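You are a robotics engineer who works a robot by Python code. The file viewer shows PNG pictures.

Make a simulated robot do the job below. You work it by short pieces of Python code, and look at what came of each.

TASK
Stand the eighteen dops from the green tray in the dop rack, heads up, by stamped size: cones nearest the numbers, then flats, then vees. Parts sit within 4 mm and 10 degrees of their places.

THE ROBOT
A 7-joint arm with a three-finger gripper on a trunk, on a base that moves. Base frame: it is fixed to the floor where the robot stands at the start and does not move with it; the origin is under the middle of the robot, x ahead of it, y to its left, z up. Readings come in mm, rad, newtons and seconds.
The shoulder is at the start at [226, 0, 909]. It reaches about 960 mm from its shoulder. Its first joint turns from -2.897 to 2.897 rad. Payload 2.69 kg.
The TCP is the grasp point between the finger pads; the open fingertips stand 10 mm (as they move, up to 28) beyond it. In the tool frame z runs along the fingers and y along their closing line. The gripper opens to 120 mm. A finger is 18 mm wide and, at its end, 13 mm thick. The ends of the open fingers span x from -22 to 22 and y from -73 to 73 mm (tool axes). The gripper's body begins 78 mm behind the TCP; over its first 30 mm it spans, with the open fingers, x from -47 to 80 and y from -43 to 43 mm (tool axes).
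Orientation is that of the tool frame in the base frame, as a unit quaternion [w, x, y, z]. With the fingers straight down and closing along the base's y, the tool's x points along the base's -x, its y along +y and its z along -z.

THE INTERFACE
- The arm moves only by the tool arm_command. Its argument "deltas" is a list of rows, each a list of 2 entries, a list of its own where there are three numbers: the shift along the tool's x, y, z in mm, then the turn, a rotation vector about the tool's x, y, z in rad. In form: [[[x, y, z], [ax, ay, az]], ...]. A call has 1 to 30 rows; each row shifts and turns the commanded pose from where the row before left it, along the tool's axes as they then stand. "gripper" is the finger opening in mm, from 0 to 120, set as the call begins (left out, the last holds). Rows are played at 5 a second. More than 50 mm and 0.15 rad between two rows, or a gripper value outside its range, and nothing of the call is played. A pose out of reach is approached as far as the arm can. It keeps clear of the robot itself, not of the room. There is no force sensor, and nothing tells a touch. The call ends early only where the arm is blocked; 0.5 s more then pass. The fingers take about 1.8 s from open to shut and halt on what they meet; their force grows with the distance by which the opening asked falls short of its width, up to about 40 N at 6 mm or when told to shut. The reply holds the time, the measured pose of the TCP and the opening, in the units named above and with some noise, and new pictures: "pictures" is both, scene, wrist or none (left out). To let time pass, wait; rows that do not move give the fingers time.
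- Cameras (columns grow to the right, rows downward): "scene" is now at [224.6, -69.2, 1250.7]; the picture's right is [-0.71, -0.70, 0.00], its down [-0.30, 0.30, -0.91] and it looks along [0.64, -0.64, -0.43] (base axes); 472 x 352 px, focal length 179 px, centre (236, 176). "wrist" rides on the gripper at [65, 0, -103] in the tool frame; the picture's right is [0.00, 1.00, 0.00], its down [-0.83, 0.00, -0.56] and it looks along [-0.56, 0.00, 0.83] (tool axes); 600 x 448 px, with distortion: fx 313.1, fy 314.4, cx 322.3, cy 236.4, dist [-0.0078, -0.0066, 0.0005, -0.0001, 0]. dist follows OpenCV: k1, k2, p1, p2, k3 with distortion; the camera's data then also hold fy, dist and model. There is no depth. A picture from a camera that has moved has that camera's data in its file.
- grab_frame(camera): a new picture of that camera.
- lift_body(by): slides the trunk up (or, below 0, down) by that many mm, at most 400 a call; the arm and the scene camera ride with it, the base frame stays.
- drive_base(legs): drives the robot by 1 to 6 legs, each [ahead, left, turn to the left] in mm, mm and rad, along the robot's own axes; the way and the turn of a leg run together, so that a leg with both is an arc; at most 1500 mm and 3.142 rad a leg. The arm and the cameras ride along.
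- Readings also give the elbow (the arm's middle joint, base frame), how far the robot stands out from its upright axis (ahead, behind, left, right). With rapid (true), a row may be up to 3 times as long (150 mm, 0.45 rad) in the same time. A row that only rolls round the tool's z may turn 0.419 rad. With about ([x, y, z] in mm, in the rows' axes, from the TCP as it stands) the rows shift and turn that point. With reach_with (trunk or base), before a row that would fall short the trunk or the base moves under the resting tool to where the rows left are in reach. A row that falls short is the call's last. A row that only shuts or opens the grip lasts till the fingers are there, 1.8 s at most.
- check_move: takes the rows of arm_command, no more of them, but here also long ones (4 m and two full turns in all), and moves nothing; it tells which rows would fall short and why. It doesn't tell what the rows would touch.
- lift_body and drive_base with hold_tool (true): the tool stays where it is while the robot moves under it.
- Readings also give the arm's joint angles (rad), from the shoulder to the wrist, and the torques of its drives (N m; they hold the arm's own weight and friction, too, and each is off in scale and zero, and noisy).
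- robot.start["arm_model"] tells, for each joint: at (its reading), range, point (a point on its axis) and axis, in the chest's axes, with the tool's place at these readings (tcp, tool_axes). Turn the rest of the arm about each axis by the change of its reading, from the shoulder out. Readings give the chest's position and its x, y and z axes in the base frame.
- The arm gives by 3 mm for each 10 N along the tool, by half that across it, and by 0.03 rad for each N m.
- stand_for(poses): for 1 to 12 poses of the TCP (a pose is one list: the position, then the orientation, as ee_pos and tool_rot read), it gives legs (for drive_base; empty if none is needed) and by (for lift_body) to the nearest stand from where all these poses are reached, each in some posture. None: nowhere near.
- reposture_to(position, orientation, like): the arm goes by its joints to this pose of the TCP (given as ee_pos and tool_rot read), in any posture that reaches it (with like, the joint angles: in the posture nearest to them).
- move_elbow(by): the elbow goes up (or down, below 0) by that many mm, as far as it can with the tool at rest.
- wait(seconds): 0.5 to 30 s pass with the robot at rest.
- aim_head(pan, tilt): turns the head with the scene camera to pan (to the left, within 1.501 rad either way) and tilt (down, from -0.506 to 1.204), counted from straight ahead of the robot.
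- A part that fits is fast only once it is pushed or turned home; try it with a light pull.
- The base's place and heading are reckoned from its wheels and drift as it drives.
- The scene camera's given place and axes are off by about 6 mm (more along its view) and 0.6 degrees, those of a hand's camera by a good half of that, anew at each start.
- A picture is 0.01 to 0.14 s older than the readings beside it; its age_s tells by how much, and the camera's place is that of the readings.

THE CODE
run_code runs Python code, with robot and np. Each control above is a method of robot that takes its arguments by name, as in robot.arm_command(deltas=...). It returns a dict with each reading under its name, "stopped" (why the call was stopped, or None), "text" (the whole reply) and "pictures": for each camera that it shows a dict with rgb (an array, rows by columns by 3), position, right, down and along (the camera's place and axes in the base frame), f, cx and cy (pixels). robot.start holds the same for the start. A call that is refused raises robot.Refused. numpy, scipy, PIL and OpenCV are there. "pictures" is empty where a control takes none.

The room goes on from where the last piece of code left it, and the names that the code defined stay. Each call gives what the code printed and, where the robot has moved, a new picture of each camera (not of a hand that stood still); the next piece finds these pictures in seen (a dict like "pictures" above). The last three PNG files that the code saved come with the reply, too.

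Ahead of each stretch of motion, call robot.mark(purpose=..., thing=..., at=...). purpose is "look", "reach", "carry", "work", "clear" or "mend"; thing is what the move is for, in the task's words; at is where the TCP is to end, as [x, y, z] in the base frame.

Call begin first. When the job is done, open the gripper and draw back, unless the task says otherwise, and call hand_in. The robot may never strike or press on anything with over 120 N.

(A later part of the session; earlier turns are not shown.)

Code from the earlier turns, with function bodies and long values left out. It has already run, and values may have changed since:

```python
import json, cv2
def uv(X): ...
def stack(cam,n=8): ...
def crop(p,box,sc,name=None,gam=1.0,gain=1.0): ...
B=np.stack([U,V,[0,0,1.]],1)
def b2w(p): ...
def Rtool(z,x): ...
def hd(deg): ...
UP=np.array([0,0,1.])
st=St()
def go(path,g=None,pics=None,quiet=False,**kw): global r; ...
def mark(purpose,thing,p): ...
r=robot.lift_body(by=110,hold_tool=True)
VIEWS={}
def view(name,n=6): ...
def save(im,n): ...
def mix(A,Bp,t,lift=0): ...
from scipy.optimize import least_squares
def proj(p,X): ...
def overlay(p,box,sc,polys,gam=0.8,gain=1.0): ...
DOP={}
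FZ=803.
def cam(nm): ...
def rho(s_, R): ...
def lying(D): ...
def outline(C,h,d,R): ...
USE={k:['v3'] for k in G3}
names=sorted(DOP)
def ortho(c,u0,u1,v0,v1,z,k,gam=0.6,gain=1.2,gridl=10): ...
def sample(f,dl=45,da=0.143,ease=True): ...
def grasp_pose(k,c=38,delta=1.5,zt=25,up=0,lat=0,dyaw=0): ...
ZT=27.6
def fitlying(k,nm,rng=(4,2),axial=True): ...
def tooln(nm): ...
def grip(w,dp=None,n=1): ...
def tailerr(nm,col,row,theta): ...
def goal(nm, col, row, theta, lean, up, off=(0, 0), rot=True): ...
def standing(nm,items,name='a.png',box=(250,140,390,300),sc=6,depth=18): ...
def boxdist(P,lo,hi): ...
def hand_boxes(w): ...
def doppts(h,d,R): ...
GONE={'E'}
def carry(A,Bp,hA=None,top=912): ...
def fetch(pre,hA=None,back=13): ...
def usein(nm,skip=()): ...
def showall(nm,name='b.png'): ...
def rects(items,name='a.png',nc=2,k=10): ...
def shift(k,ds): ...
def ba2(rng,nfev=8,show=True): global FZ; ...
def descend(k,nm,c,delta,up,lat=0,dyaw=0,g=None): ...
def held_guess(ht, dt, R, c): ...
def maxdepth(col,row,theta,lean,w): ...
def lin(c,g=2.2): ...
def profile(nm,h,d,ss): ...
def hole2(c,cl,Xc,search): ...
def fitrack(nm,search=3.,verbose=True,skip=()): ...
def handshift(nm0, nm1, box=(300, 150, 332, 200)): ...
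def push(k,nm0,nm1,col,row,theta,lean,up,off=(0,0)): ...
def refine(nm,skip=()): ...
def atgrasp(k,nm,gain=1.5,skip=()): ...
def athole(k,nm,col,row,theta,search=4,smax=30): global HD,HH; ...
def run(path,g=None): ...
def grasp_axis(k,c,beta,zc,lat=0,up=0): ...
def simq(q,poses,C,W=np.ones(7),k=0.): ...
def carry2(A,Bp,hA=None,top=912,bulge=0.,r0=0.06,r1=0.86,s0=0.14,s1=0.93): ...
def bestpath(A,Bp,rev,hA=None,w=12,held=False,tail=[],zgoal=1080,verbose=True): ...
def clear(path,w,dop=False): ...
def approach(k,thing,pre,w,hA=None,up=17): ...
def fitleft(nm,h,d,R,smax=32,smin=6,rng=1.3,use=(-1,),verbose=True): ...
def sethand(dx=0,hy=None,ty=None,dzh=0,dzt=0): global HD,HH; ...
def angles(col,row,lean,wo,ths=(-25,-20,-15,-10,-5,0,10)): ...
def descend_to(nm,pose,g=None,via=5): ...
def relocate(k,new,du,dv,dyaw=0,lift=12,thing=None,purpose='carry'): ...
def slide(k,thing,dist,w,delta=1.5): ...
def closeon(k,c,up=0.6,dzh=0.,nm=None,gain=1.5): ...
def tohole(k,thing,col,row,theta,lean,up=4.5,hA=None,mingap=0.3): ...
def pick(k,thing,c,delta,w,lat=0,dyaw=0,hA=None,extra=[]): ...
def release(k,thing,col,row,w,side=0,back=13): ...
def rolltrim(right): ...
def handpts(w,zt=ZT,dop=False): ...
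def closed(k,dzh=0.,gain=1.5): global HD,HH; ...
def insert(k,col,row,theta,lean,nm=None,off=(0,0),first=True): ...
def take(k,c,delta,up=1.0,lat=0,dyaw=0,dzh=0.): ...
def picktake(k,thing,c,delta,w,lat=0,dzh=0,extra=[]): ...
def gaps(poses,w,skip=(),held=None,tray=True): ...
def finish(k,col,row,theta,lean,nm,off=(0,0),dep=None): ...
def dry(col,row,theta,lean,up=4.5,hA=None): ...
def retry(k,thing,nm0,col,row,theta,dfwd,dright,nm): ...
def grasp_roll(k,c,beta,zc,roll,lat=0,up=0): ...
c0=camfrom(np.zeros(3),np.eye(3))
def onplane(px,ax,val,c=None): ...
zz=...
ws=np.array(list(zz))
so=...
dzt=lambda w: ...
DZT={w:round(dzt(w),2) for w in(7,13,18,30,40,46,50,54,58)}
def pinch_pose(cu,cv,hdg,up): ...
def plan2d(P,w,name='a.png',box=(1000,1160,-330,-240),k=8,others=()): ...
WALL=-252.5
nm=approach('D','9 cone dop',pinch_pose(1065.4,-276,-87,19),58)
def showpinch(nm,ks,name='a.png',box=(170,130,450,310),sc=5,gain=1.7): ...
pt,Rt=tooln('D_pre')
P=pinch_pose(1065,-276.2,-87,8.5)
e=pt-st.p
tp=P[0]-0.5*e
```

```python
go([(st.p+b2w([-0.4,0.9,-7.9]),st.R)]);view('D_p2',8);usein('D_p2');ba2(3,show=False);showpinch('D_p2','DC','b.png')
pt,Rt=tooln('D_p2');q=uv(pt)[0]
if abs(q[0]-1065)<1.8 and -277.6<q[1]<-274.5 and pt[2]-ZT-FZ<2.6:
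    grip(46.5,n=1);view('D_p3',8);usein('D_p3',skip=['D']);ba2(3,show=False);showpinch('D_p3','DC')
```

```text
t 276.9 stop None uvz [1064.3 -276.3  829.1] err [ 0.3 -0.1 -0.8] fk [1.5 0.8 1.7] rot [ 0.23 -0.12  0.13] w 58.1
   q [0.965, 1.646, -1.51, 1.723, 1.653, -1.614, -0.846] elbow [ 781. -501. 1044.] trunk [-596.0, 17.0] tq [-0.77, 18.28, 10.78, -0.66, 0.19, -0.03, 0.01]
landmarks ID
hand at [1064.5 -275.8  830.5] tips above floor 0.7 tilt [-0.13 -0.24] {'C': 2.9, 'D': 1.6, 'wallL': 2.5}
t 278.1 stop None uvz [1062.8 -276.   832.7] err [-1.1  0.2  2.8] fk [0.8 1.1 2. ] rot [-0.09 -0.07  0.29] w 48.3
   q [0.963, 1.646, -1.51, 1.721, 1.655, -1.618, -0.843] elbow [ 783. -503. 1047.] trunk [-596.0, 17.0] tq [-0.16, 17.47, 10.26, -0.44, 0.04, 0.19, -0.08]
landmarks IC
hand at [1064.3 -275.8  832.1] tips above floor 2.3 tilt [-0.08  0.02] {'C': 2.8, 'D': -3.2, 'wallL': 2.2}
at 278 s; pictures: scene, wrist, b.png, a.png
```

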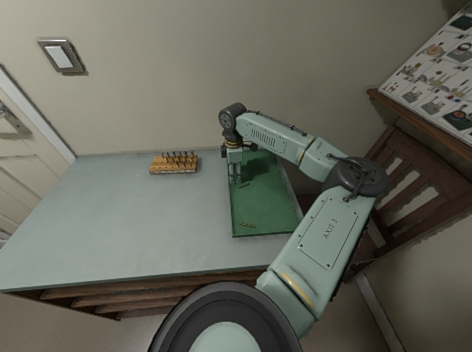

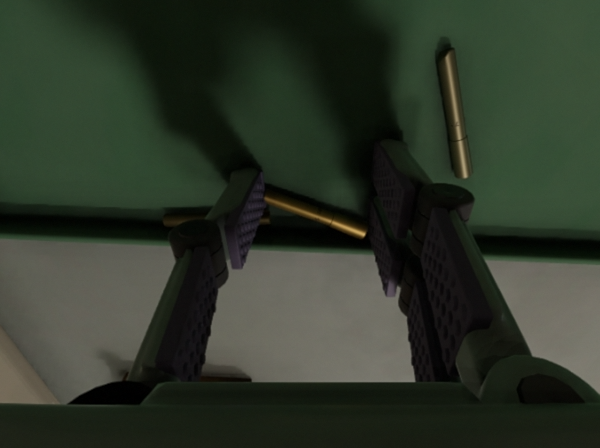

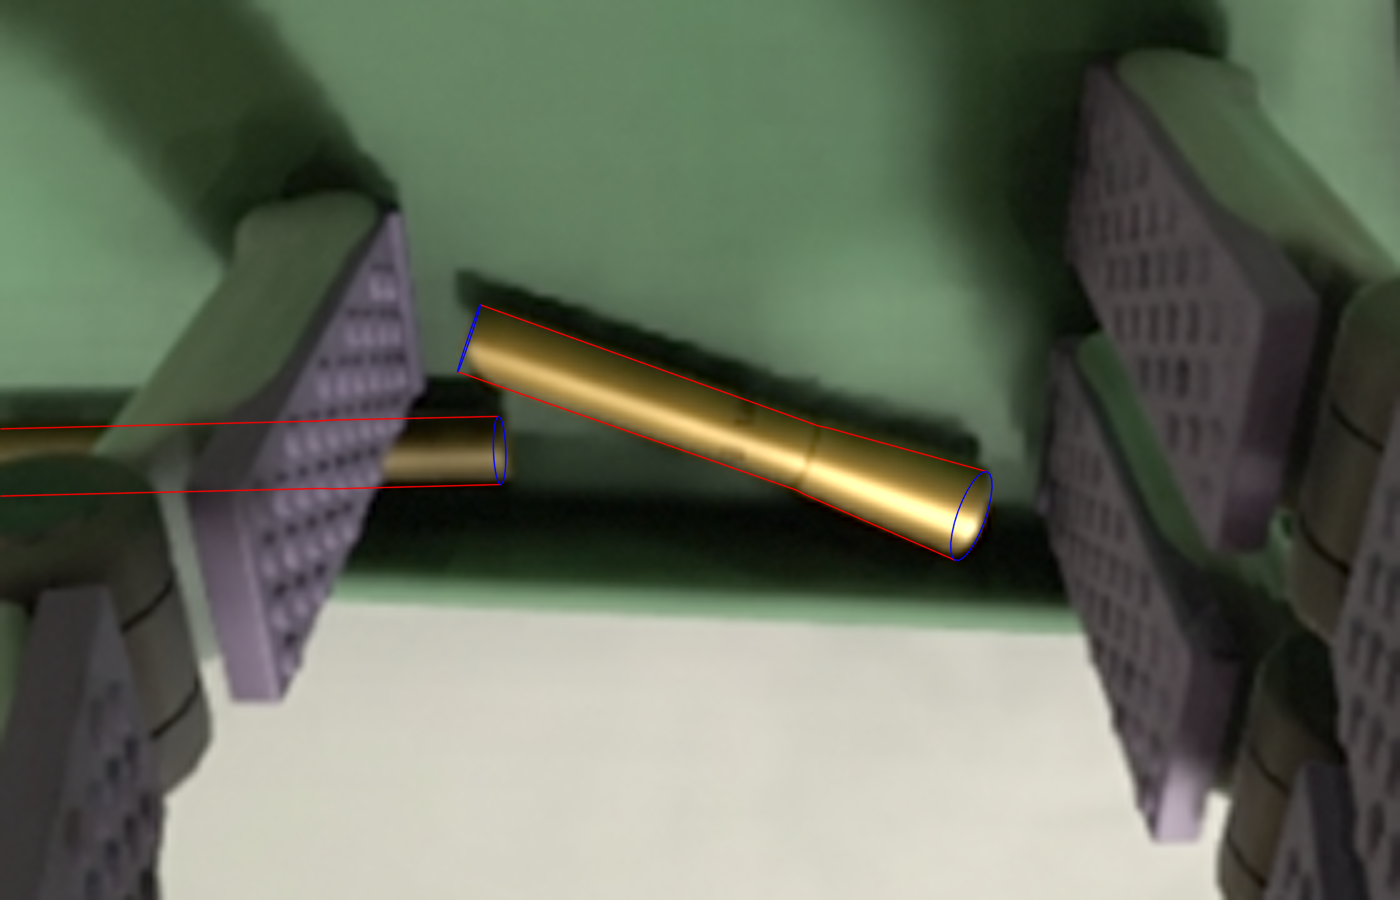

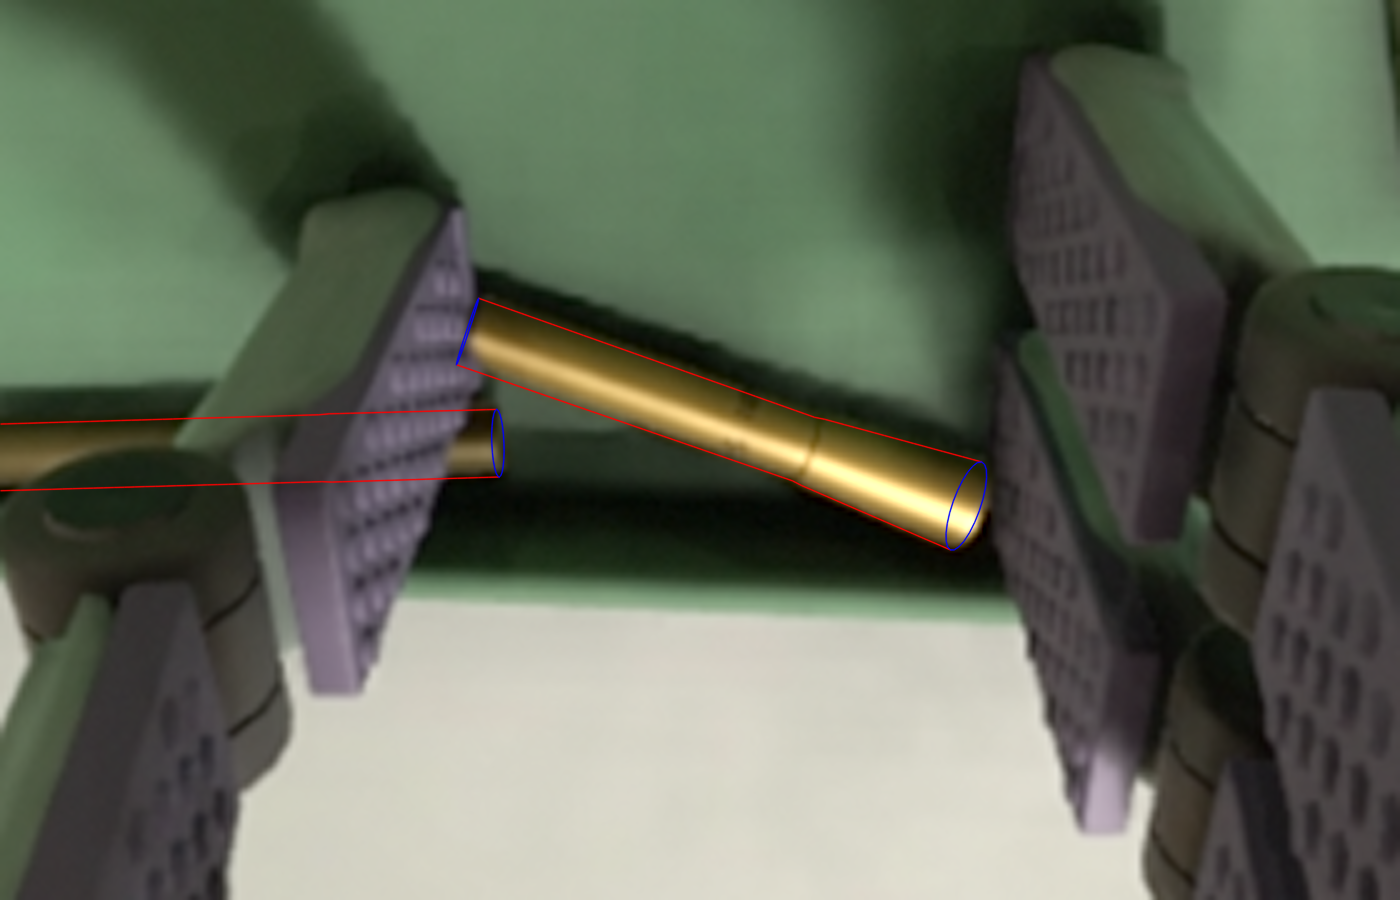

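```python
relocate('D','D2',15,-45,0,lift=5,thing='9 cone dop');view('D_p4',8);usein('D_p4',skip=['D2']);ba2(3,show=False);showpinch('D_p4',['D2','C'])
```

```text
t 279.7 stop None uvz [1078.6 -322.2  832.6] err [-0.4 -1.   2.5] fk [ 0.6 -0.8  2.1] rot [-0.06 -0.32  0.13] w 46.3
   q [1.005, 1.637, -1.515, 1.634, 1.644, -1.621, -0.972] elbow [ 774. -511. 1045.] trunk [-596.0, 17.0] tq [-0.54, 18.64, 9.74, -0.61, 0.02, 0.21, -0.06]
landmarks C
hand at [1079.1 -322.8  831.6] tips above floor 1.8 tilt [-0.25  0.06] {'D2': -3.2}
at 280 s; pictures: scene, wrist, a.png
```

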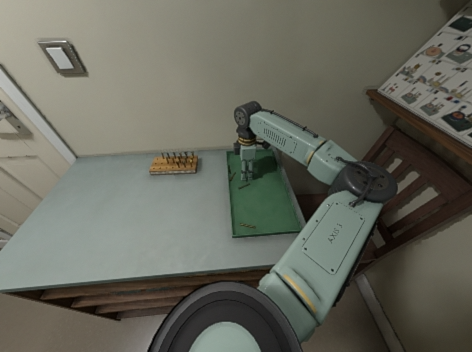

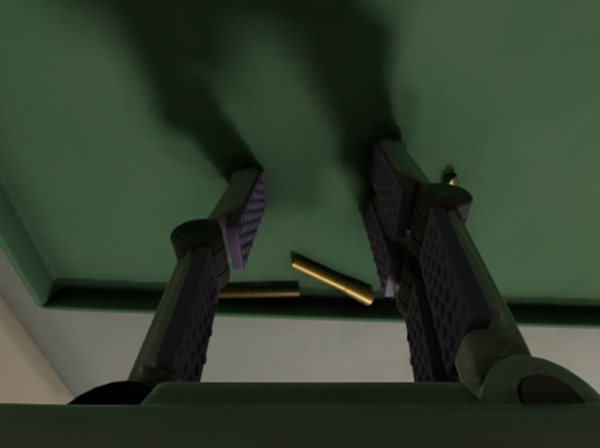

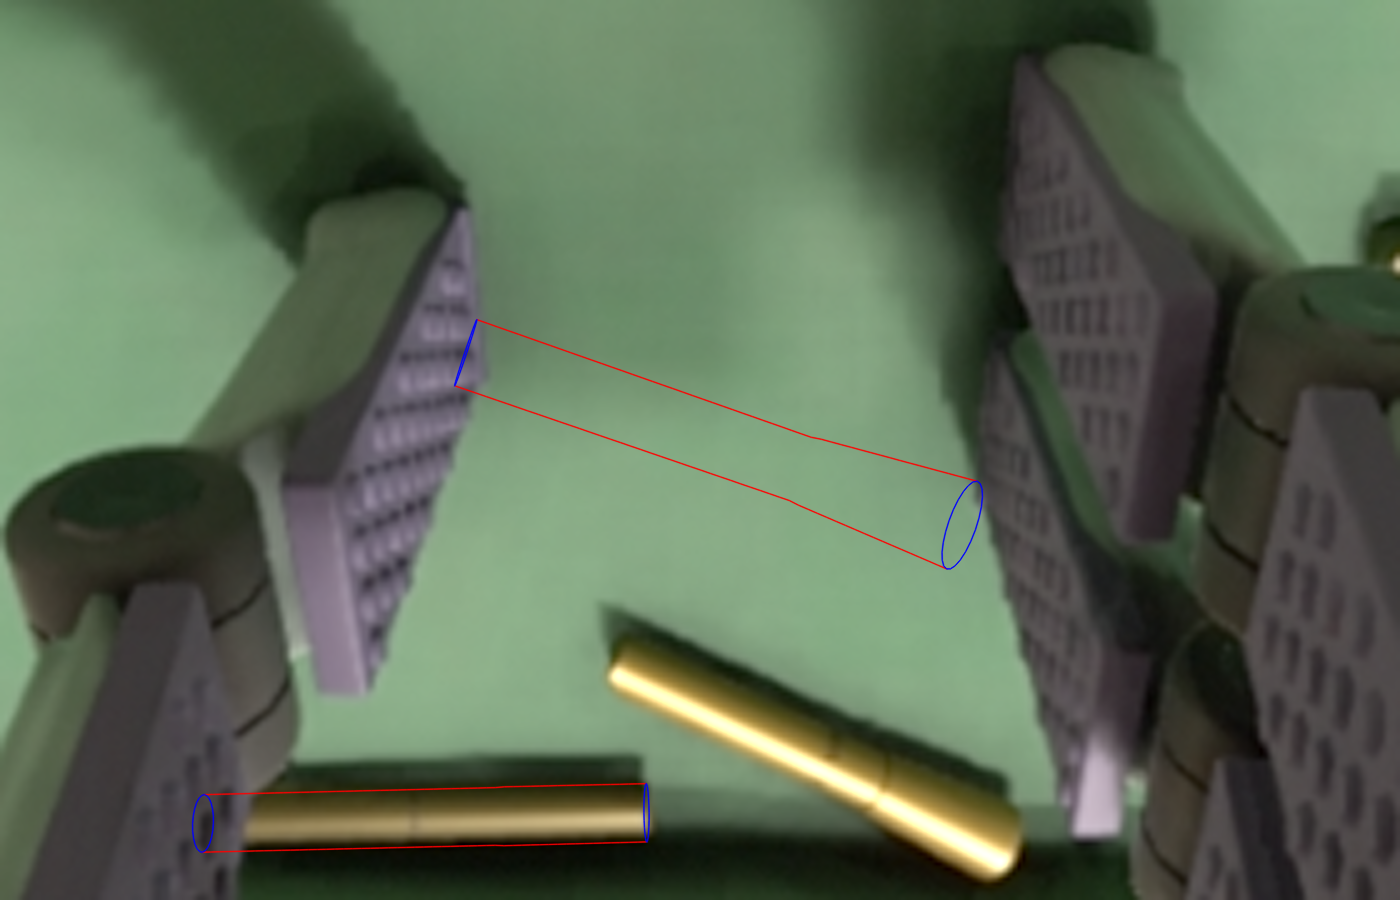

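```python
c=cam('D_p4');bp=lambda px,z:onplane(np.array(px,float),2,z,c)
def onplane(px,ax,val,c=None):
    c=c or c0;x0=np.delete(c['position']+c['along']*150,ax);f=lambda x:(proj(c,np.insert(x,ax,val))[0]-px);return np.insert(least_squares(f,x0).x,ax,val)
t_=bp((170+620/5,130+662/5),FZ+3.2);h_=bp((170+1003/5,130+846/5),FZ+4.5);dd=h_-t_;print(uv(t_),uv(h_),np.linalg.norm(dd))
DOP['D2'].update(h=np.r_[h_[:2],0],yaw=np.arctan2(dd[1],dd[0]));fitlying('D2','D_p4',(3,2));showpinch('D_p4',['D2','C'],box=(200,220,420,330),sc=7)
for c_ in(4,6,8,10):
    for w_ in(11,13):print(c_,w_,gaps([grasp_pose('D2',c_,0,ZT,1)],w_))
plan2d(grasp_pose('D2',6,0,ZT,1),12,'b.png')
```

```text
[[1089.141 -280.802  805.457]] [[1045.629 -257.543  806.757]] 49.35479352000562
D2 edges 33 cost 11.3 head [1045.8 -258.5  806.8] yaw 153.1
hand at [1079.1 -322.8  831.6] tips above floor 1.8 tilt [-0.25  0.06] {}
4 11 {'C': -3.2, 'D2': 2.3, 'wallL': 0.3}
4 13 {'C': -3.2, 'D2': 3.3, 'wallL': 0.0}
6 11 {'C': -3.2, 'D2': 2.3, 'wallL': 0.0}
6 13 {'C': -3.2, 'D2': 3.3, 'wallL': 0.0}
8 11 {'C': -3.2, 'D2': 2.3, 'wallL': 0.0}
8 13 {'C': -3.2, 'D2': 3.3, 'wallL': 0.0}
10 11 {'C': -2.5, 'D2': 2.3, 'wallL': 0.0}
10 13 {'C': -2.5, 'D2': 3.3, 'wallL': 0.0}
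at 280 s; pictures: a.png, b.png
```

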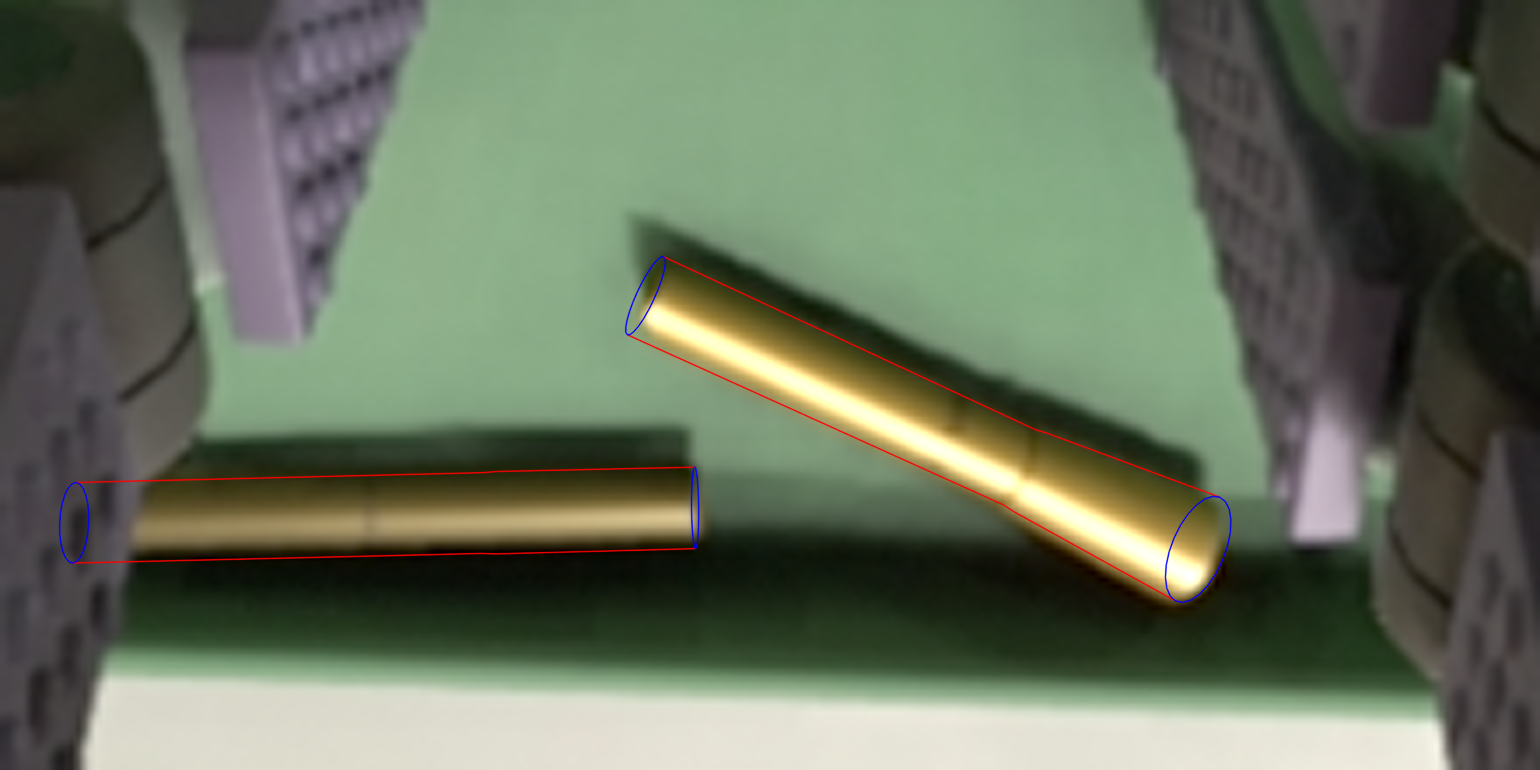

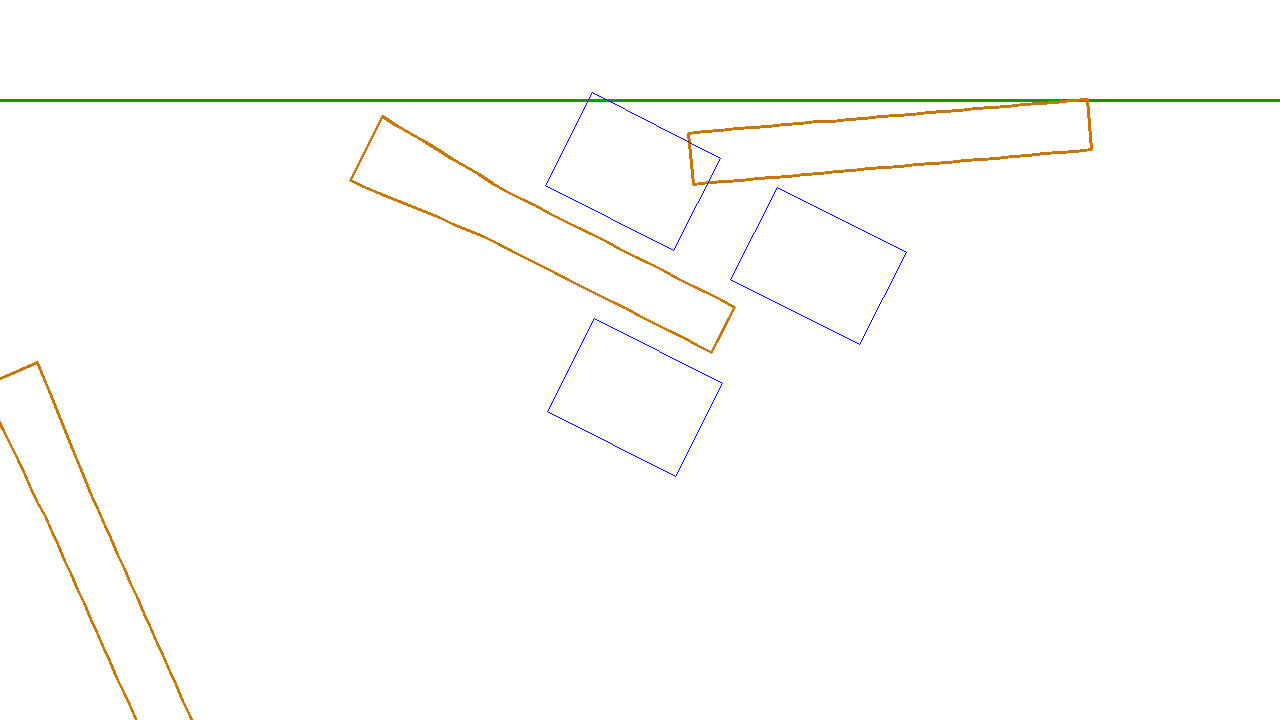

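```python
def pinch_for(k,hdg,xf,up):
    R=Rtool(-UP,hd(hdg));h,d=lying(DOP[k]);n=np.cross(UP,d);n/=np.linalg.norm(n)
    C=np.array([h+n*DOP[k]['R'],h-n*DOP[k]['R'],h-50*d+n*3.175,h-50*d-n*3.175])@R;i,j=C[:,1].argmax(),C[:,1].argmin()
    p=R@np.array([C[i,0]-xf,(C[i,1]+C[j,1])/2,0]);p[2]=FZ+up+ZT;print('width %.1f finger x %.1f thumb x %.1f'%(C[i,1]-C[j,1],xf,C[j,0]-C[i,0]+xf));return p,R
P=pinch_for('D2',-96,-16.3,11);print(uv(P[0]),gaps([(P[0]-UP*9,P[1])],57,skip=['D2']))
A=(st.p,st.R);path=[mix(A,P,0.08,9),mix(A,P,0.5,9),mix(A,P,0.92,3),P];print(gaps([A]+path,57))
mark('mend','9 cone dop',P[0]-UP*9);go(path,g=57);view('D_q1',8);usein('D_q1',skip=['D2']);ba2(3,show=False);fitlying('D2','D_q1',(3,2));showpinch('D_q1',['D2','C']);plan2d(tooln('D_q1'),57,'b.png',others=[(tooln('D_q1'),49,(255,0,0))])
```

```text
width 49.4 finger x -16.3 thumb x -5.6
[[1066.612 -281.344  840.857]] {'I': 11.9, 'wallL': 2.4}
{'D2': 3.9, 'wallL': 2.4}
t 281.0 stop None uvz [1066.4 -283.5  840.3] err [-0.2 -2.1 -0.6] fk [ 0.2 -0.5 -0.1] rot [ 0.    0.   -0.16] w 56.4
   q [0.97, 1.669, -1.508, 1.703, 1.676, -1.618, -0.716] elbow [ 779. -504. 1053.] trunk [-596.0, 17.0] tq [-0.14, 17.8, 10.72, -0.9, 0.15, -0.01, -0.14]
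landmarks IC
D2 edges 45 cost 18.0 head [1046.  -257.4  806.8] yaw 151.1
hand at [1067.  -283.5  839.7] tips above floor 9.8 tilt [-0.02 -0.04] {'I': 11.7, 'D2': 0.5, 'wallL': 4.6}
at 281 s; pictures: scene, wrist, a.png, b.png
```

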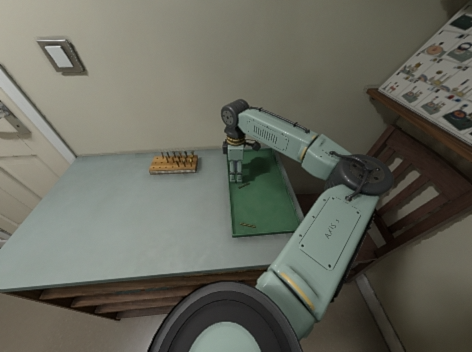

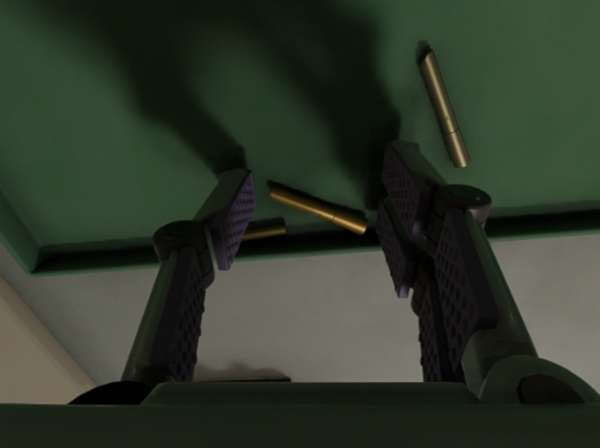

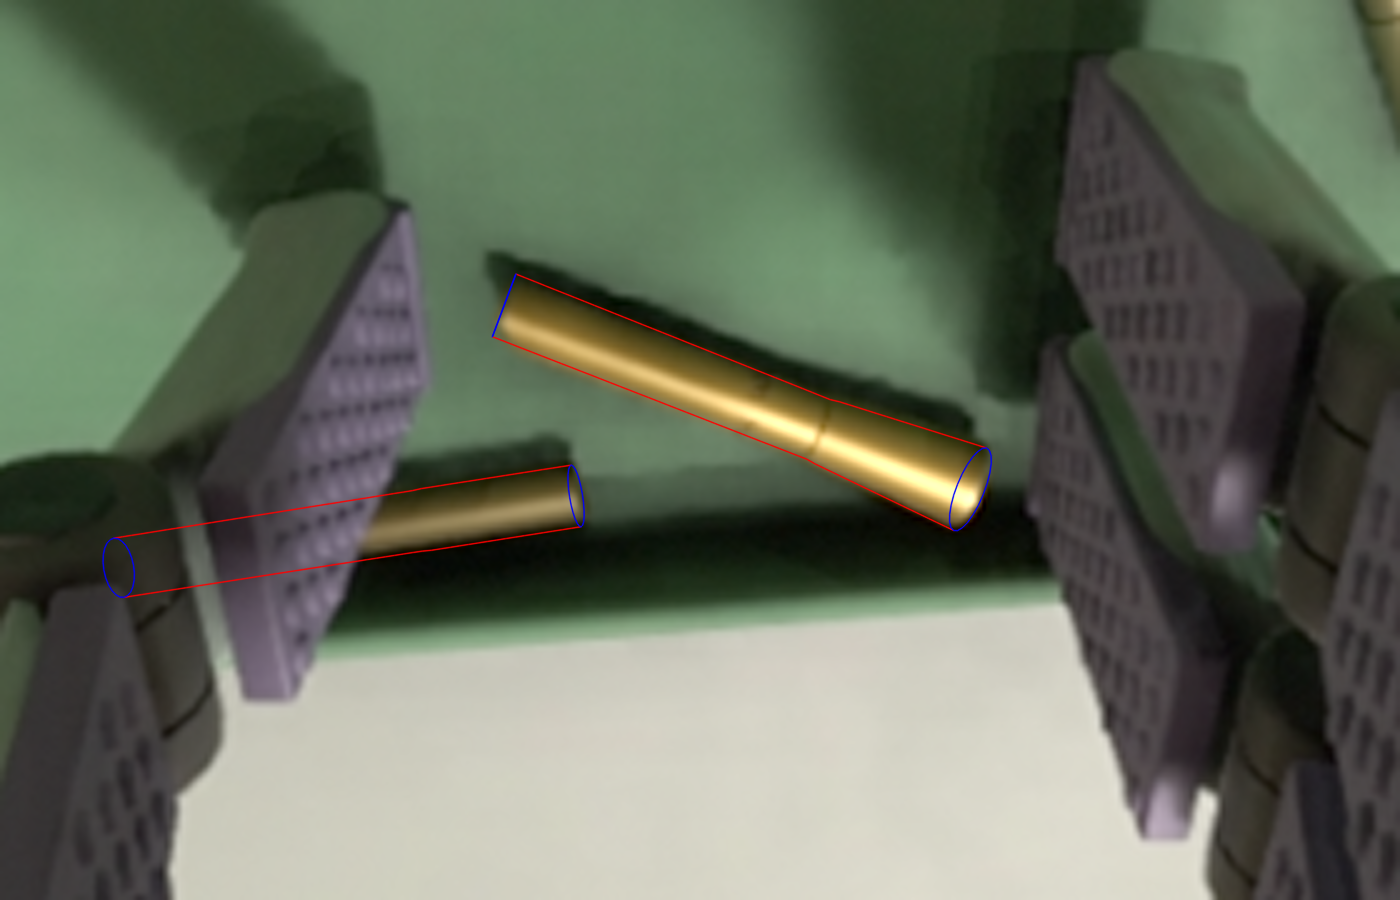

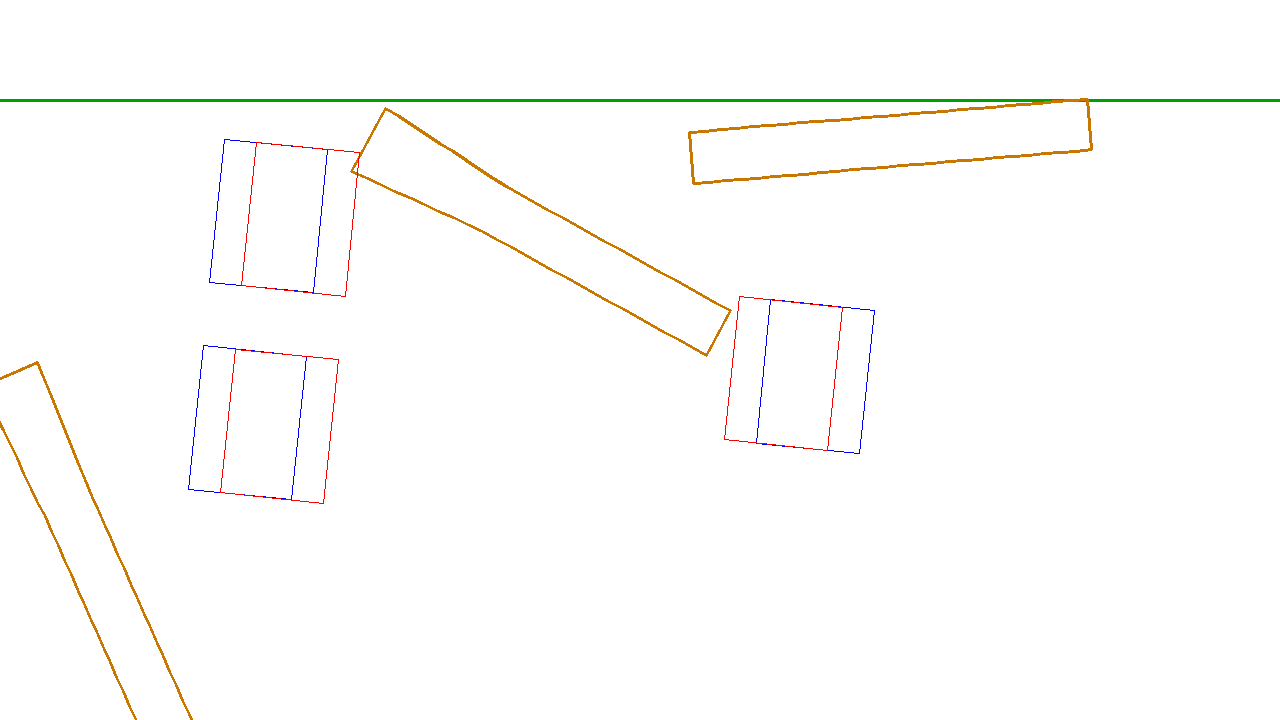

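```python
P=pinch_for('D2',-96,-17,1.6);pt,Rt=tooln('D_q1');dp=P[0]-pt;print(uv(dp))
go([(st.p+dp*[1,1,0.25],st.R),(st.p+dp,st.R)]);view('D_q2',8);usein('D_q2',skip=['D2']);ba2(3,show=False);showpinch('D_q2',['D2','C'],'b.png')
pt,Rt=tooln('D_q2');e=pt-P[0];print(uv(e))
if np.abs(uv(e)[0,:2]).max()<1.7 and e[2]<1.0:
    grip(45.5,n=1);view('D_q3',8);usein('D_q3',skip=['D2']);ba2(3,show=False);showpinch('D_q3',['D2','C'])
```

```text
width 49.0 finger x -17.0 thumb x -4.6
[[-0.588  2.669 -8.246]]
t 281.8 stop None uvz [1066.  -280.8  833.1] err [-0.  -2.1  0.5] fk [-0.3 -1.3  0.5] rot [-0.06  0.1  -0.16] w 56.4
   q [0.969, 1.658, -1.517, 1.71, 1.665, -1.611, -0.709] elbow [ 784. -504. 1048.] trunk [-596.0, 17.0] tq [0.77, 18.47, 10.66, -0.45, 0.03, 0.09, -0.1]
landmarks IC
hand at [1066.1 -280.8  832.5] tips above floor 2.6 tilt [0.03 0.03] {'I': 11.9, 'D2': 1.3, 'wallL': 1.9}
[[-0.333  0.033  1.021]]
at 282 s; pictures: scene, wrist, b.png
```

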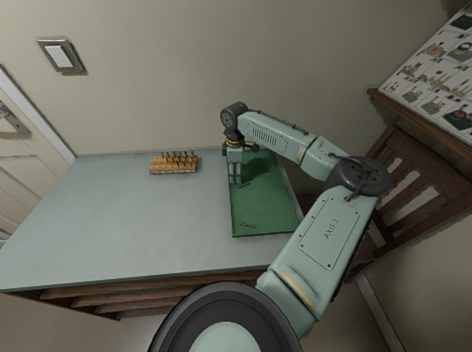

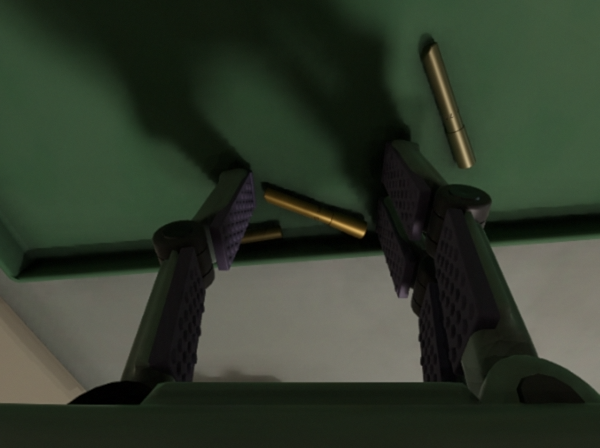

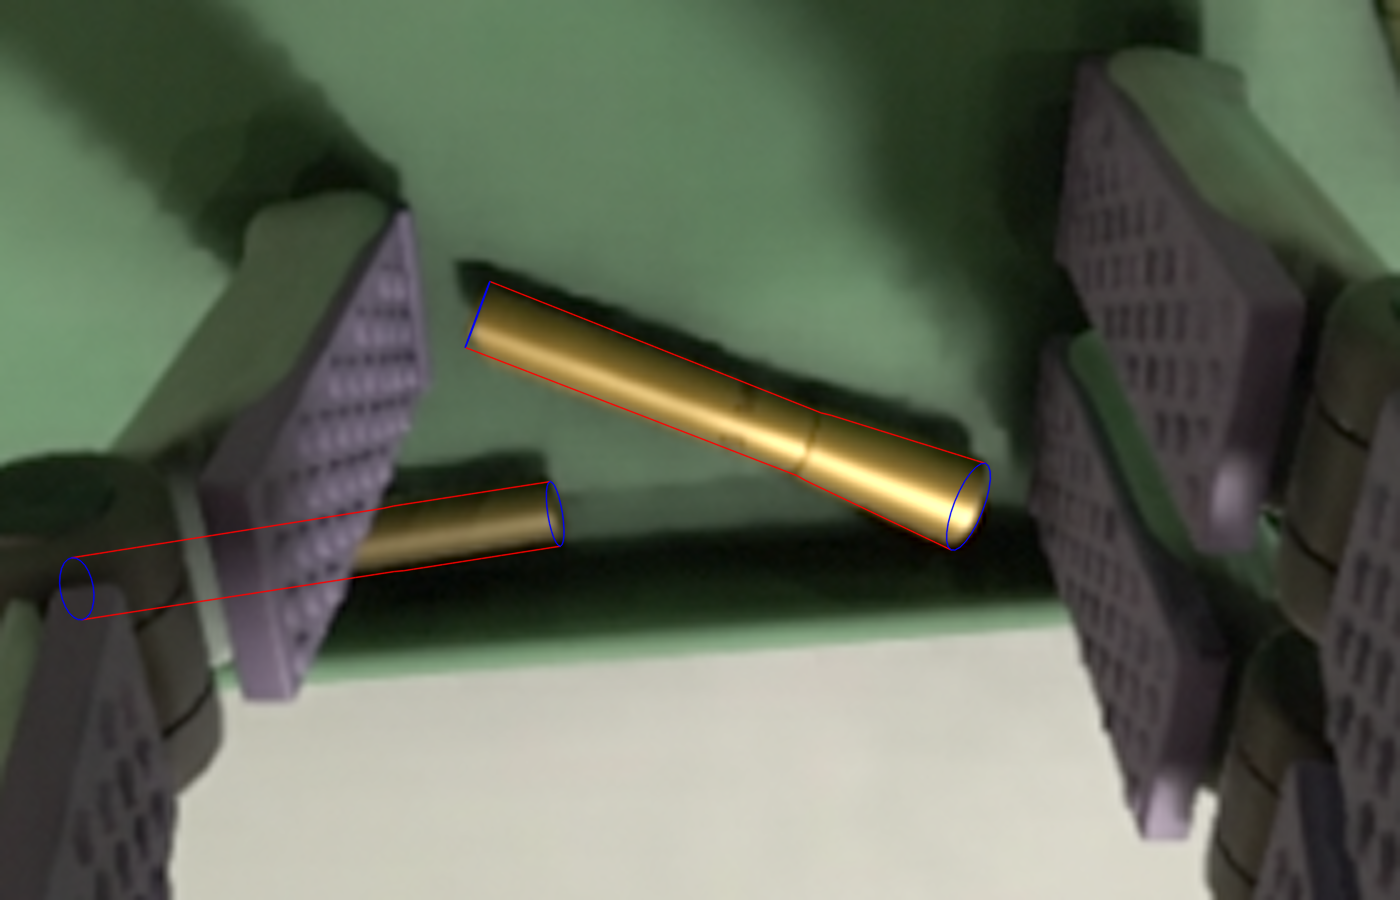

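```python
def drag(k,new,du,dv,thing,step=13):
    p0,R0=st.p.copy(),st.R.copy();D=b2w([du,dv,0]);path=sample(lambda t:(p0+D*t,R0),dl=step);mark('carry',thing,path[-1][0]);go(path)
    h,d=lying(DOP[k]);DOP[new]=dict(h=h+D,yaw=DOP[k]['yaw'],R=DOP[k]['R'],dz=0,dg=0);USE[new]=[];names.append(new);GONE.add(k)
grip(45.5,-UP*1.0,n=1);w1=r['width']
if w1>46.3:drag('D2','D3',38,-34,'9 cone dop')
view('D_q4',8);usein('D_q4',skip=['D2','D3']);ba2(3,show=False);showpinch('D_q4',['D3' if 'D3' in DOP else 'D2','C'])
```

```text
t 282.8 stop None uvz [1066.8 -280.2  832.6] err [ 0.8 -1.5  1. ] fk [0.1 0.5 1.2] rot [ 0.  0. -0.] w 45.7
   q [0.965, 1.656, -1.517, 1.709, 1.663, -1.611, -0.705] elbow [ 781. -501. 1050.] trunk [-596.0, 17.0] tq [-0.5, 17.63, 10.04, -0.45, -0.16, 0.18, -0.1]
landmarks I
hand at [1066.7 -279.5  832.5] tips above floor 2.6 tilt [-0.04 -0.03] {'C': 10.4, 'D2': -4.5, 'wallL': 1.1}
at 283 s; pictures: scene, wrist, a.png
```

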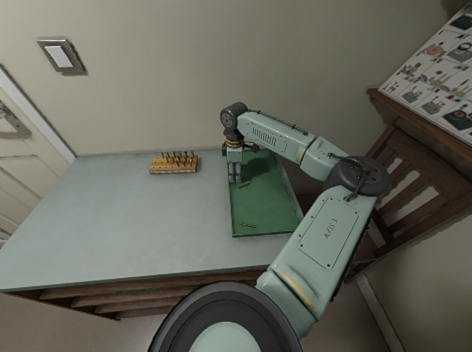

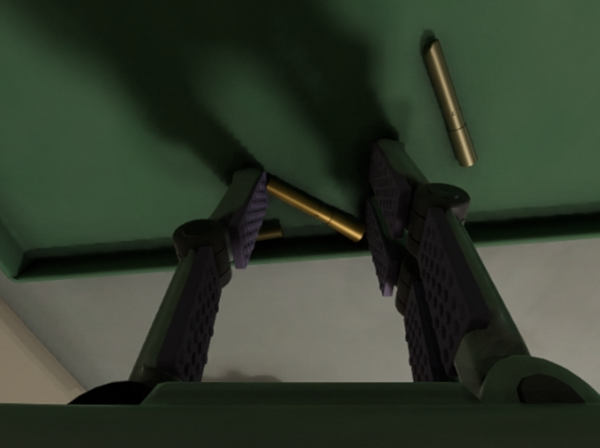

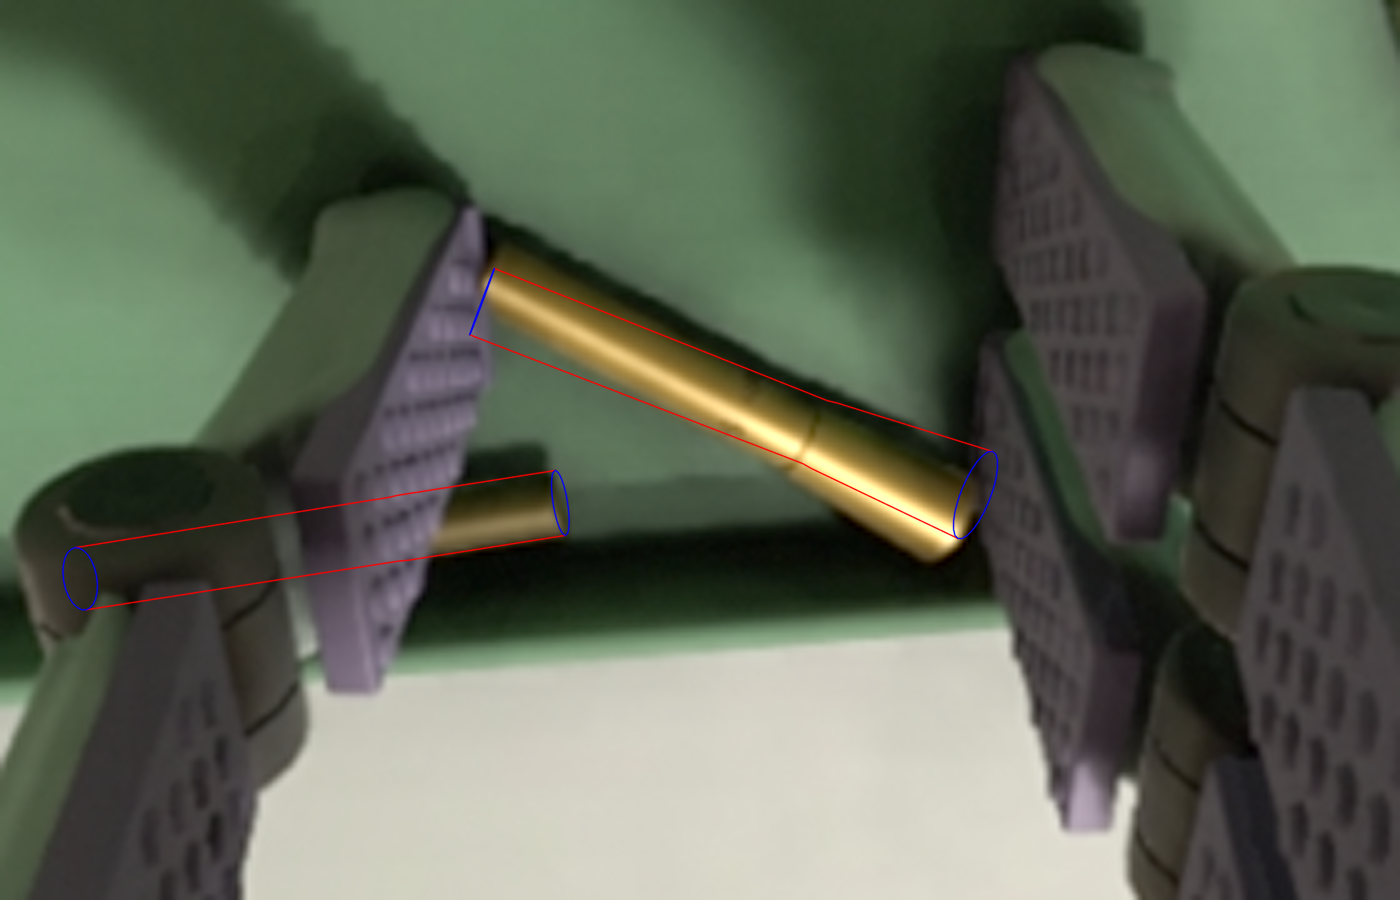

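```python
fitlying('D2','D_q4',(7,4,2));drag('D2','D3',45,-37.5,'9 cone dop',step=14)
view('D_q5',8);usein('D_q5',skip=['D2','D3']);ba2(3,show=False);showpinch('D_q5',['D3','C'])
```

```text
D2 edges 45 cost 16.5 head [1051.  -255.5  806.8] yaw 141.8
t 285.0 stop None uvz [1111.7 -314.2  832.6] err [0.7 2.  1. ] fk [-0.6  1.9  1.1] rot [ 0.02 -0.26 -0.  ] w 45.1
   q [0.918, 1.656, -1.531, 1.503, 1.656, -1.614, -0.866] elbow [ 794. -489. 1049.] trunk [-596.0, 17.0] tq [-0.87, 20.74, 10.63, -1.26, 0.14, 0.0, -0.1]
landmarks IC
hand at [1110.8 -315.3  832. ] tips above floor 2.1 tilt [-0.2   0.02] {'D3': -3.2}
at 285 s; pictures: scene, wrist, a.png
```

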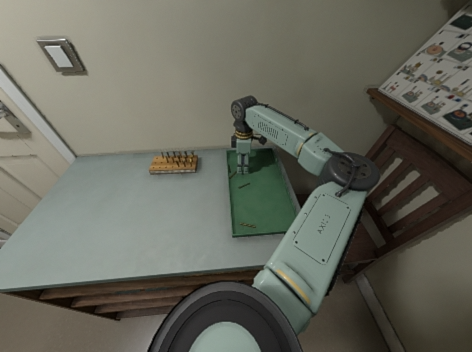

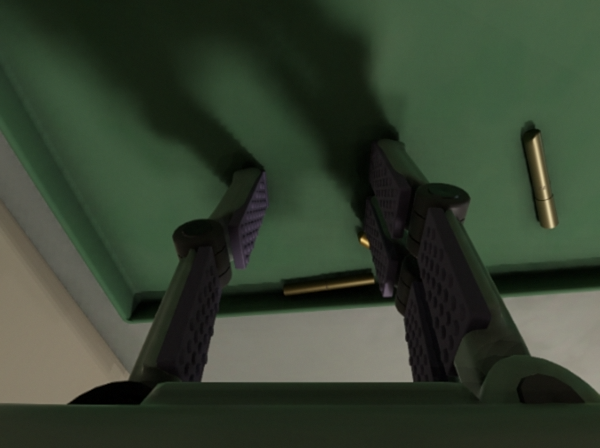

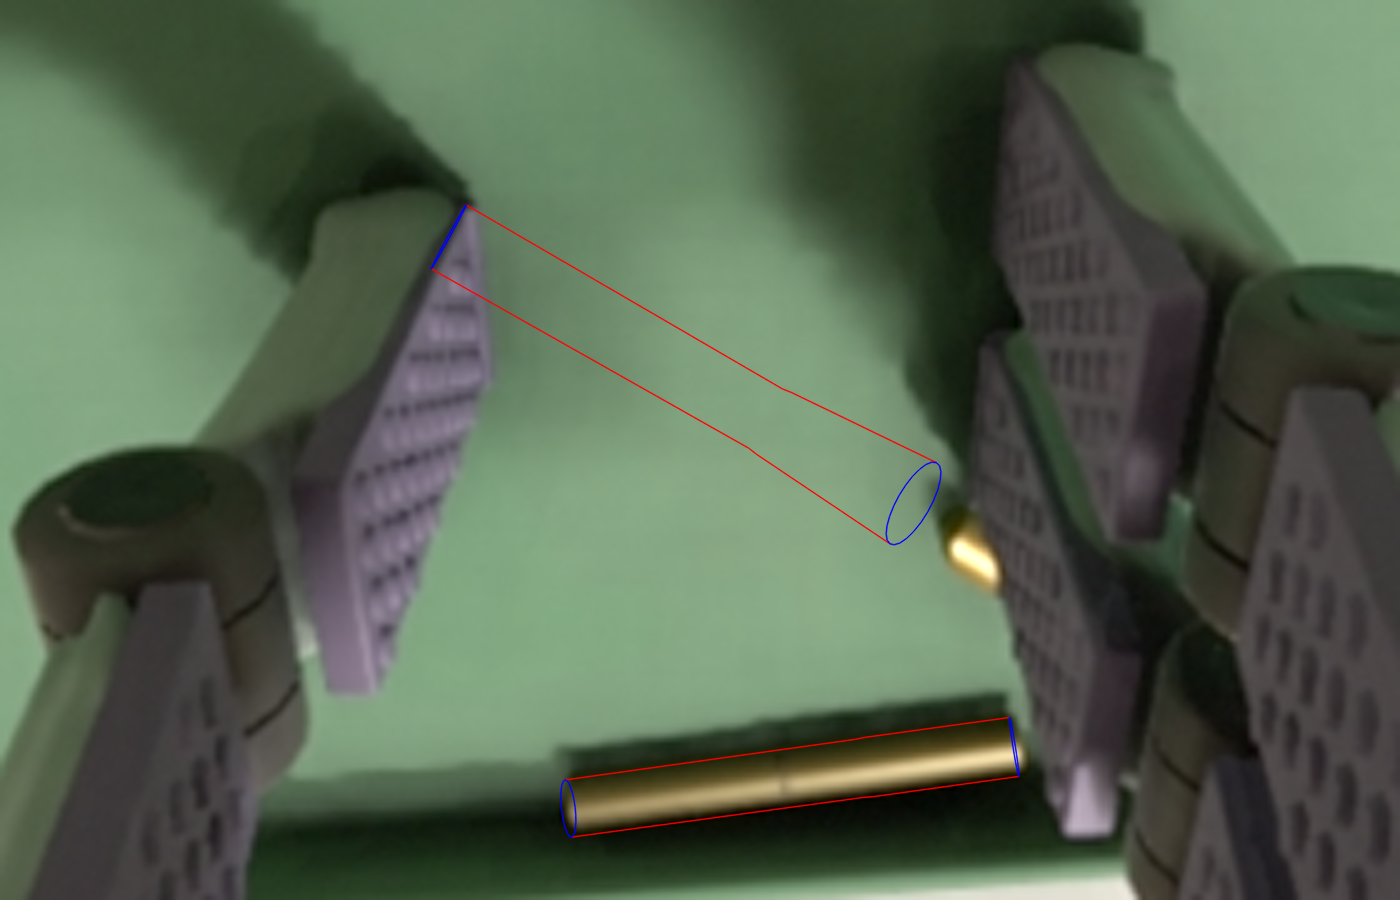

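```python
c=cam('D_q5');t_=bp((170+958/5,130+528/5),FZ+3.2);m_=bp((170+995/5,130+566/5),FZ+3.3);print(uv(t_),uv(m_),np.degrees(np.arctan2(*(uv(m_-t_)[0,[1,0]]))))
crop(c,(340,200,460,320),8,'a.png',0.55,2.2)
s=stack('scene',8);crop(s,(215,150,290,215),14,'b.png',0.7,1.4)
save(ortho(c,1030,1150,-330,-240,FZ+3.2,8,gain=1.8),'c.png')
```

```text
[[1091.446 -288.528  805.502]] [[1087.871 -283.637  805.602]] 126.16914991830986
at 285 s; pictures: a.png, b.png, c.png
```

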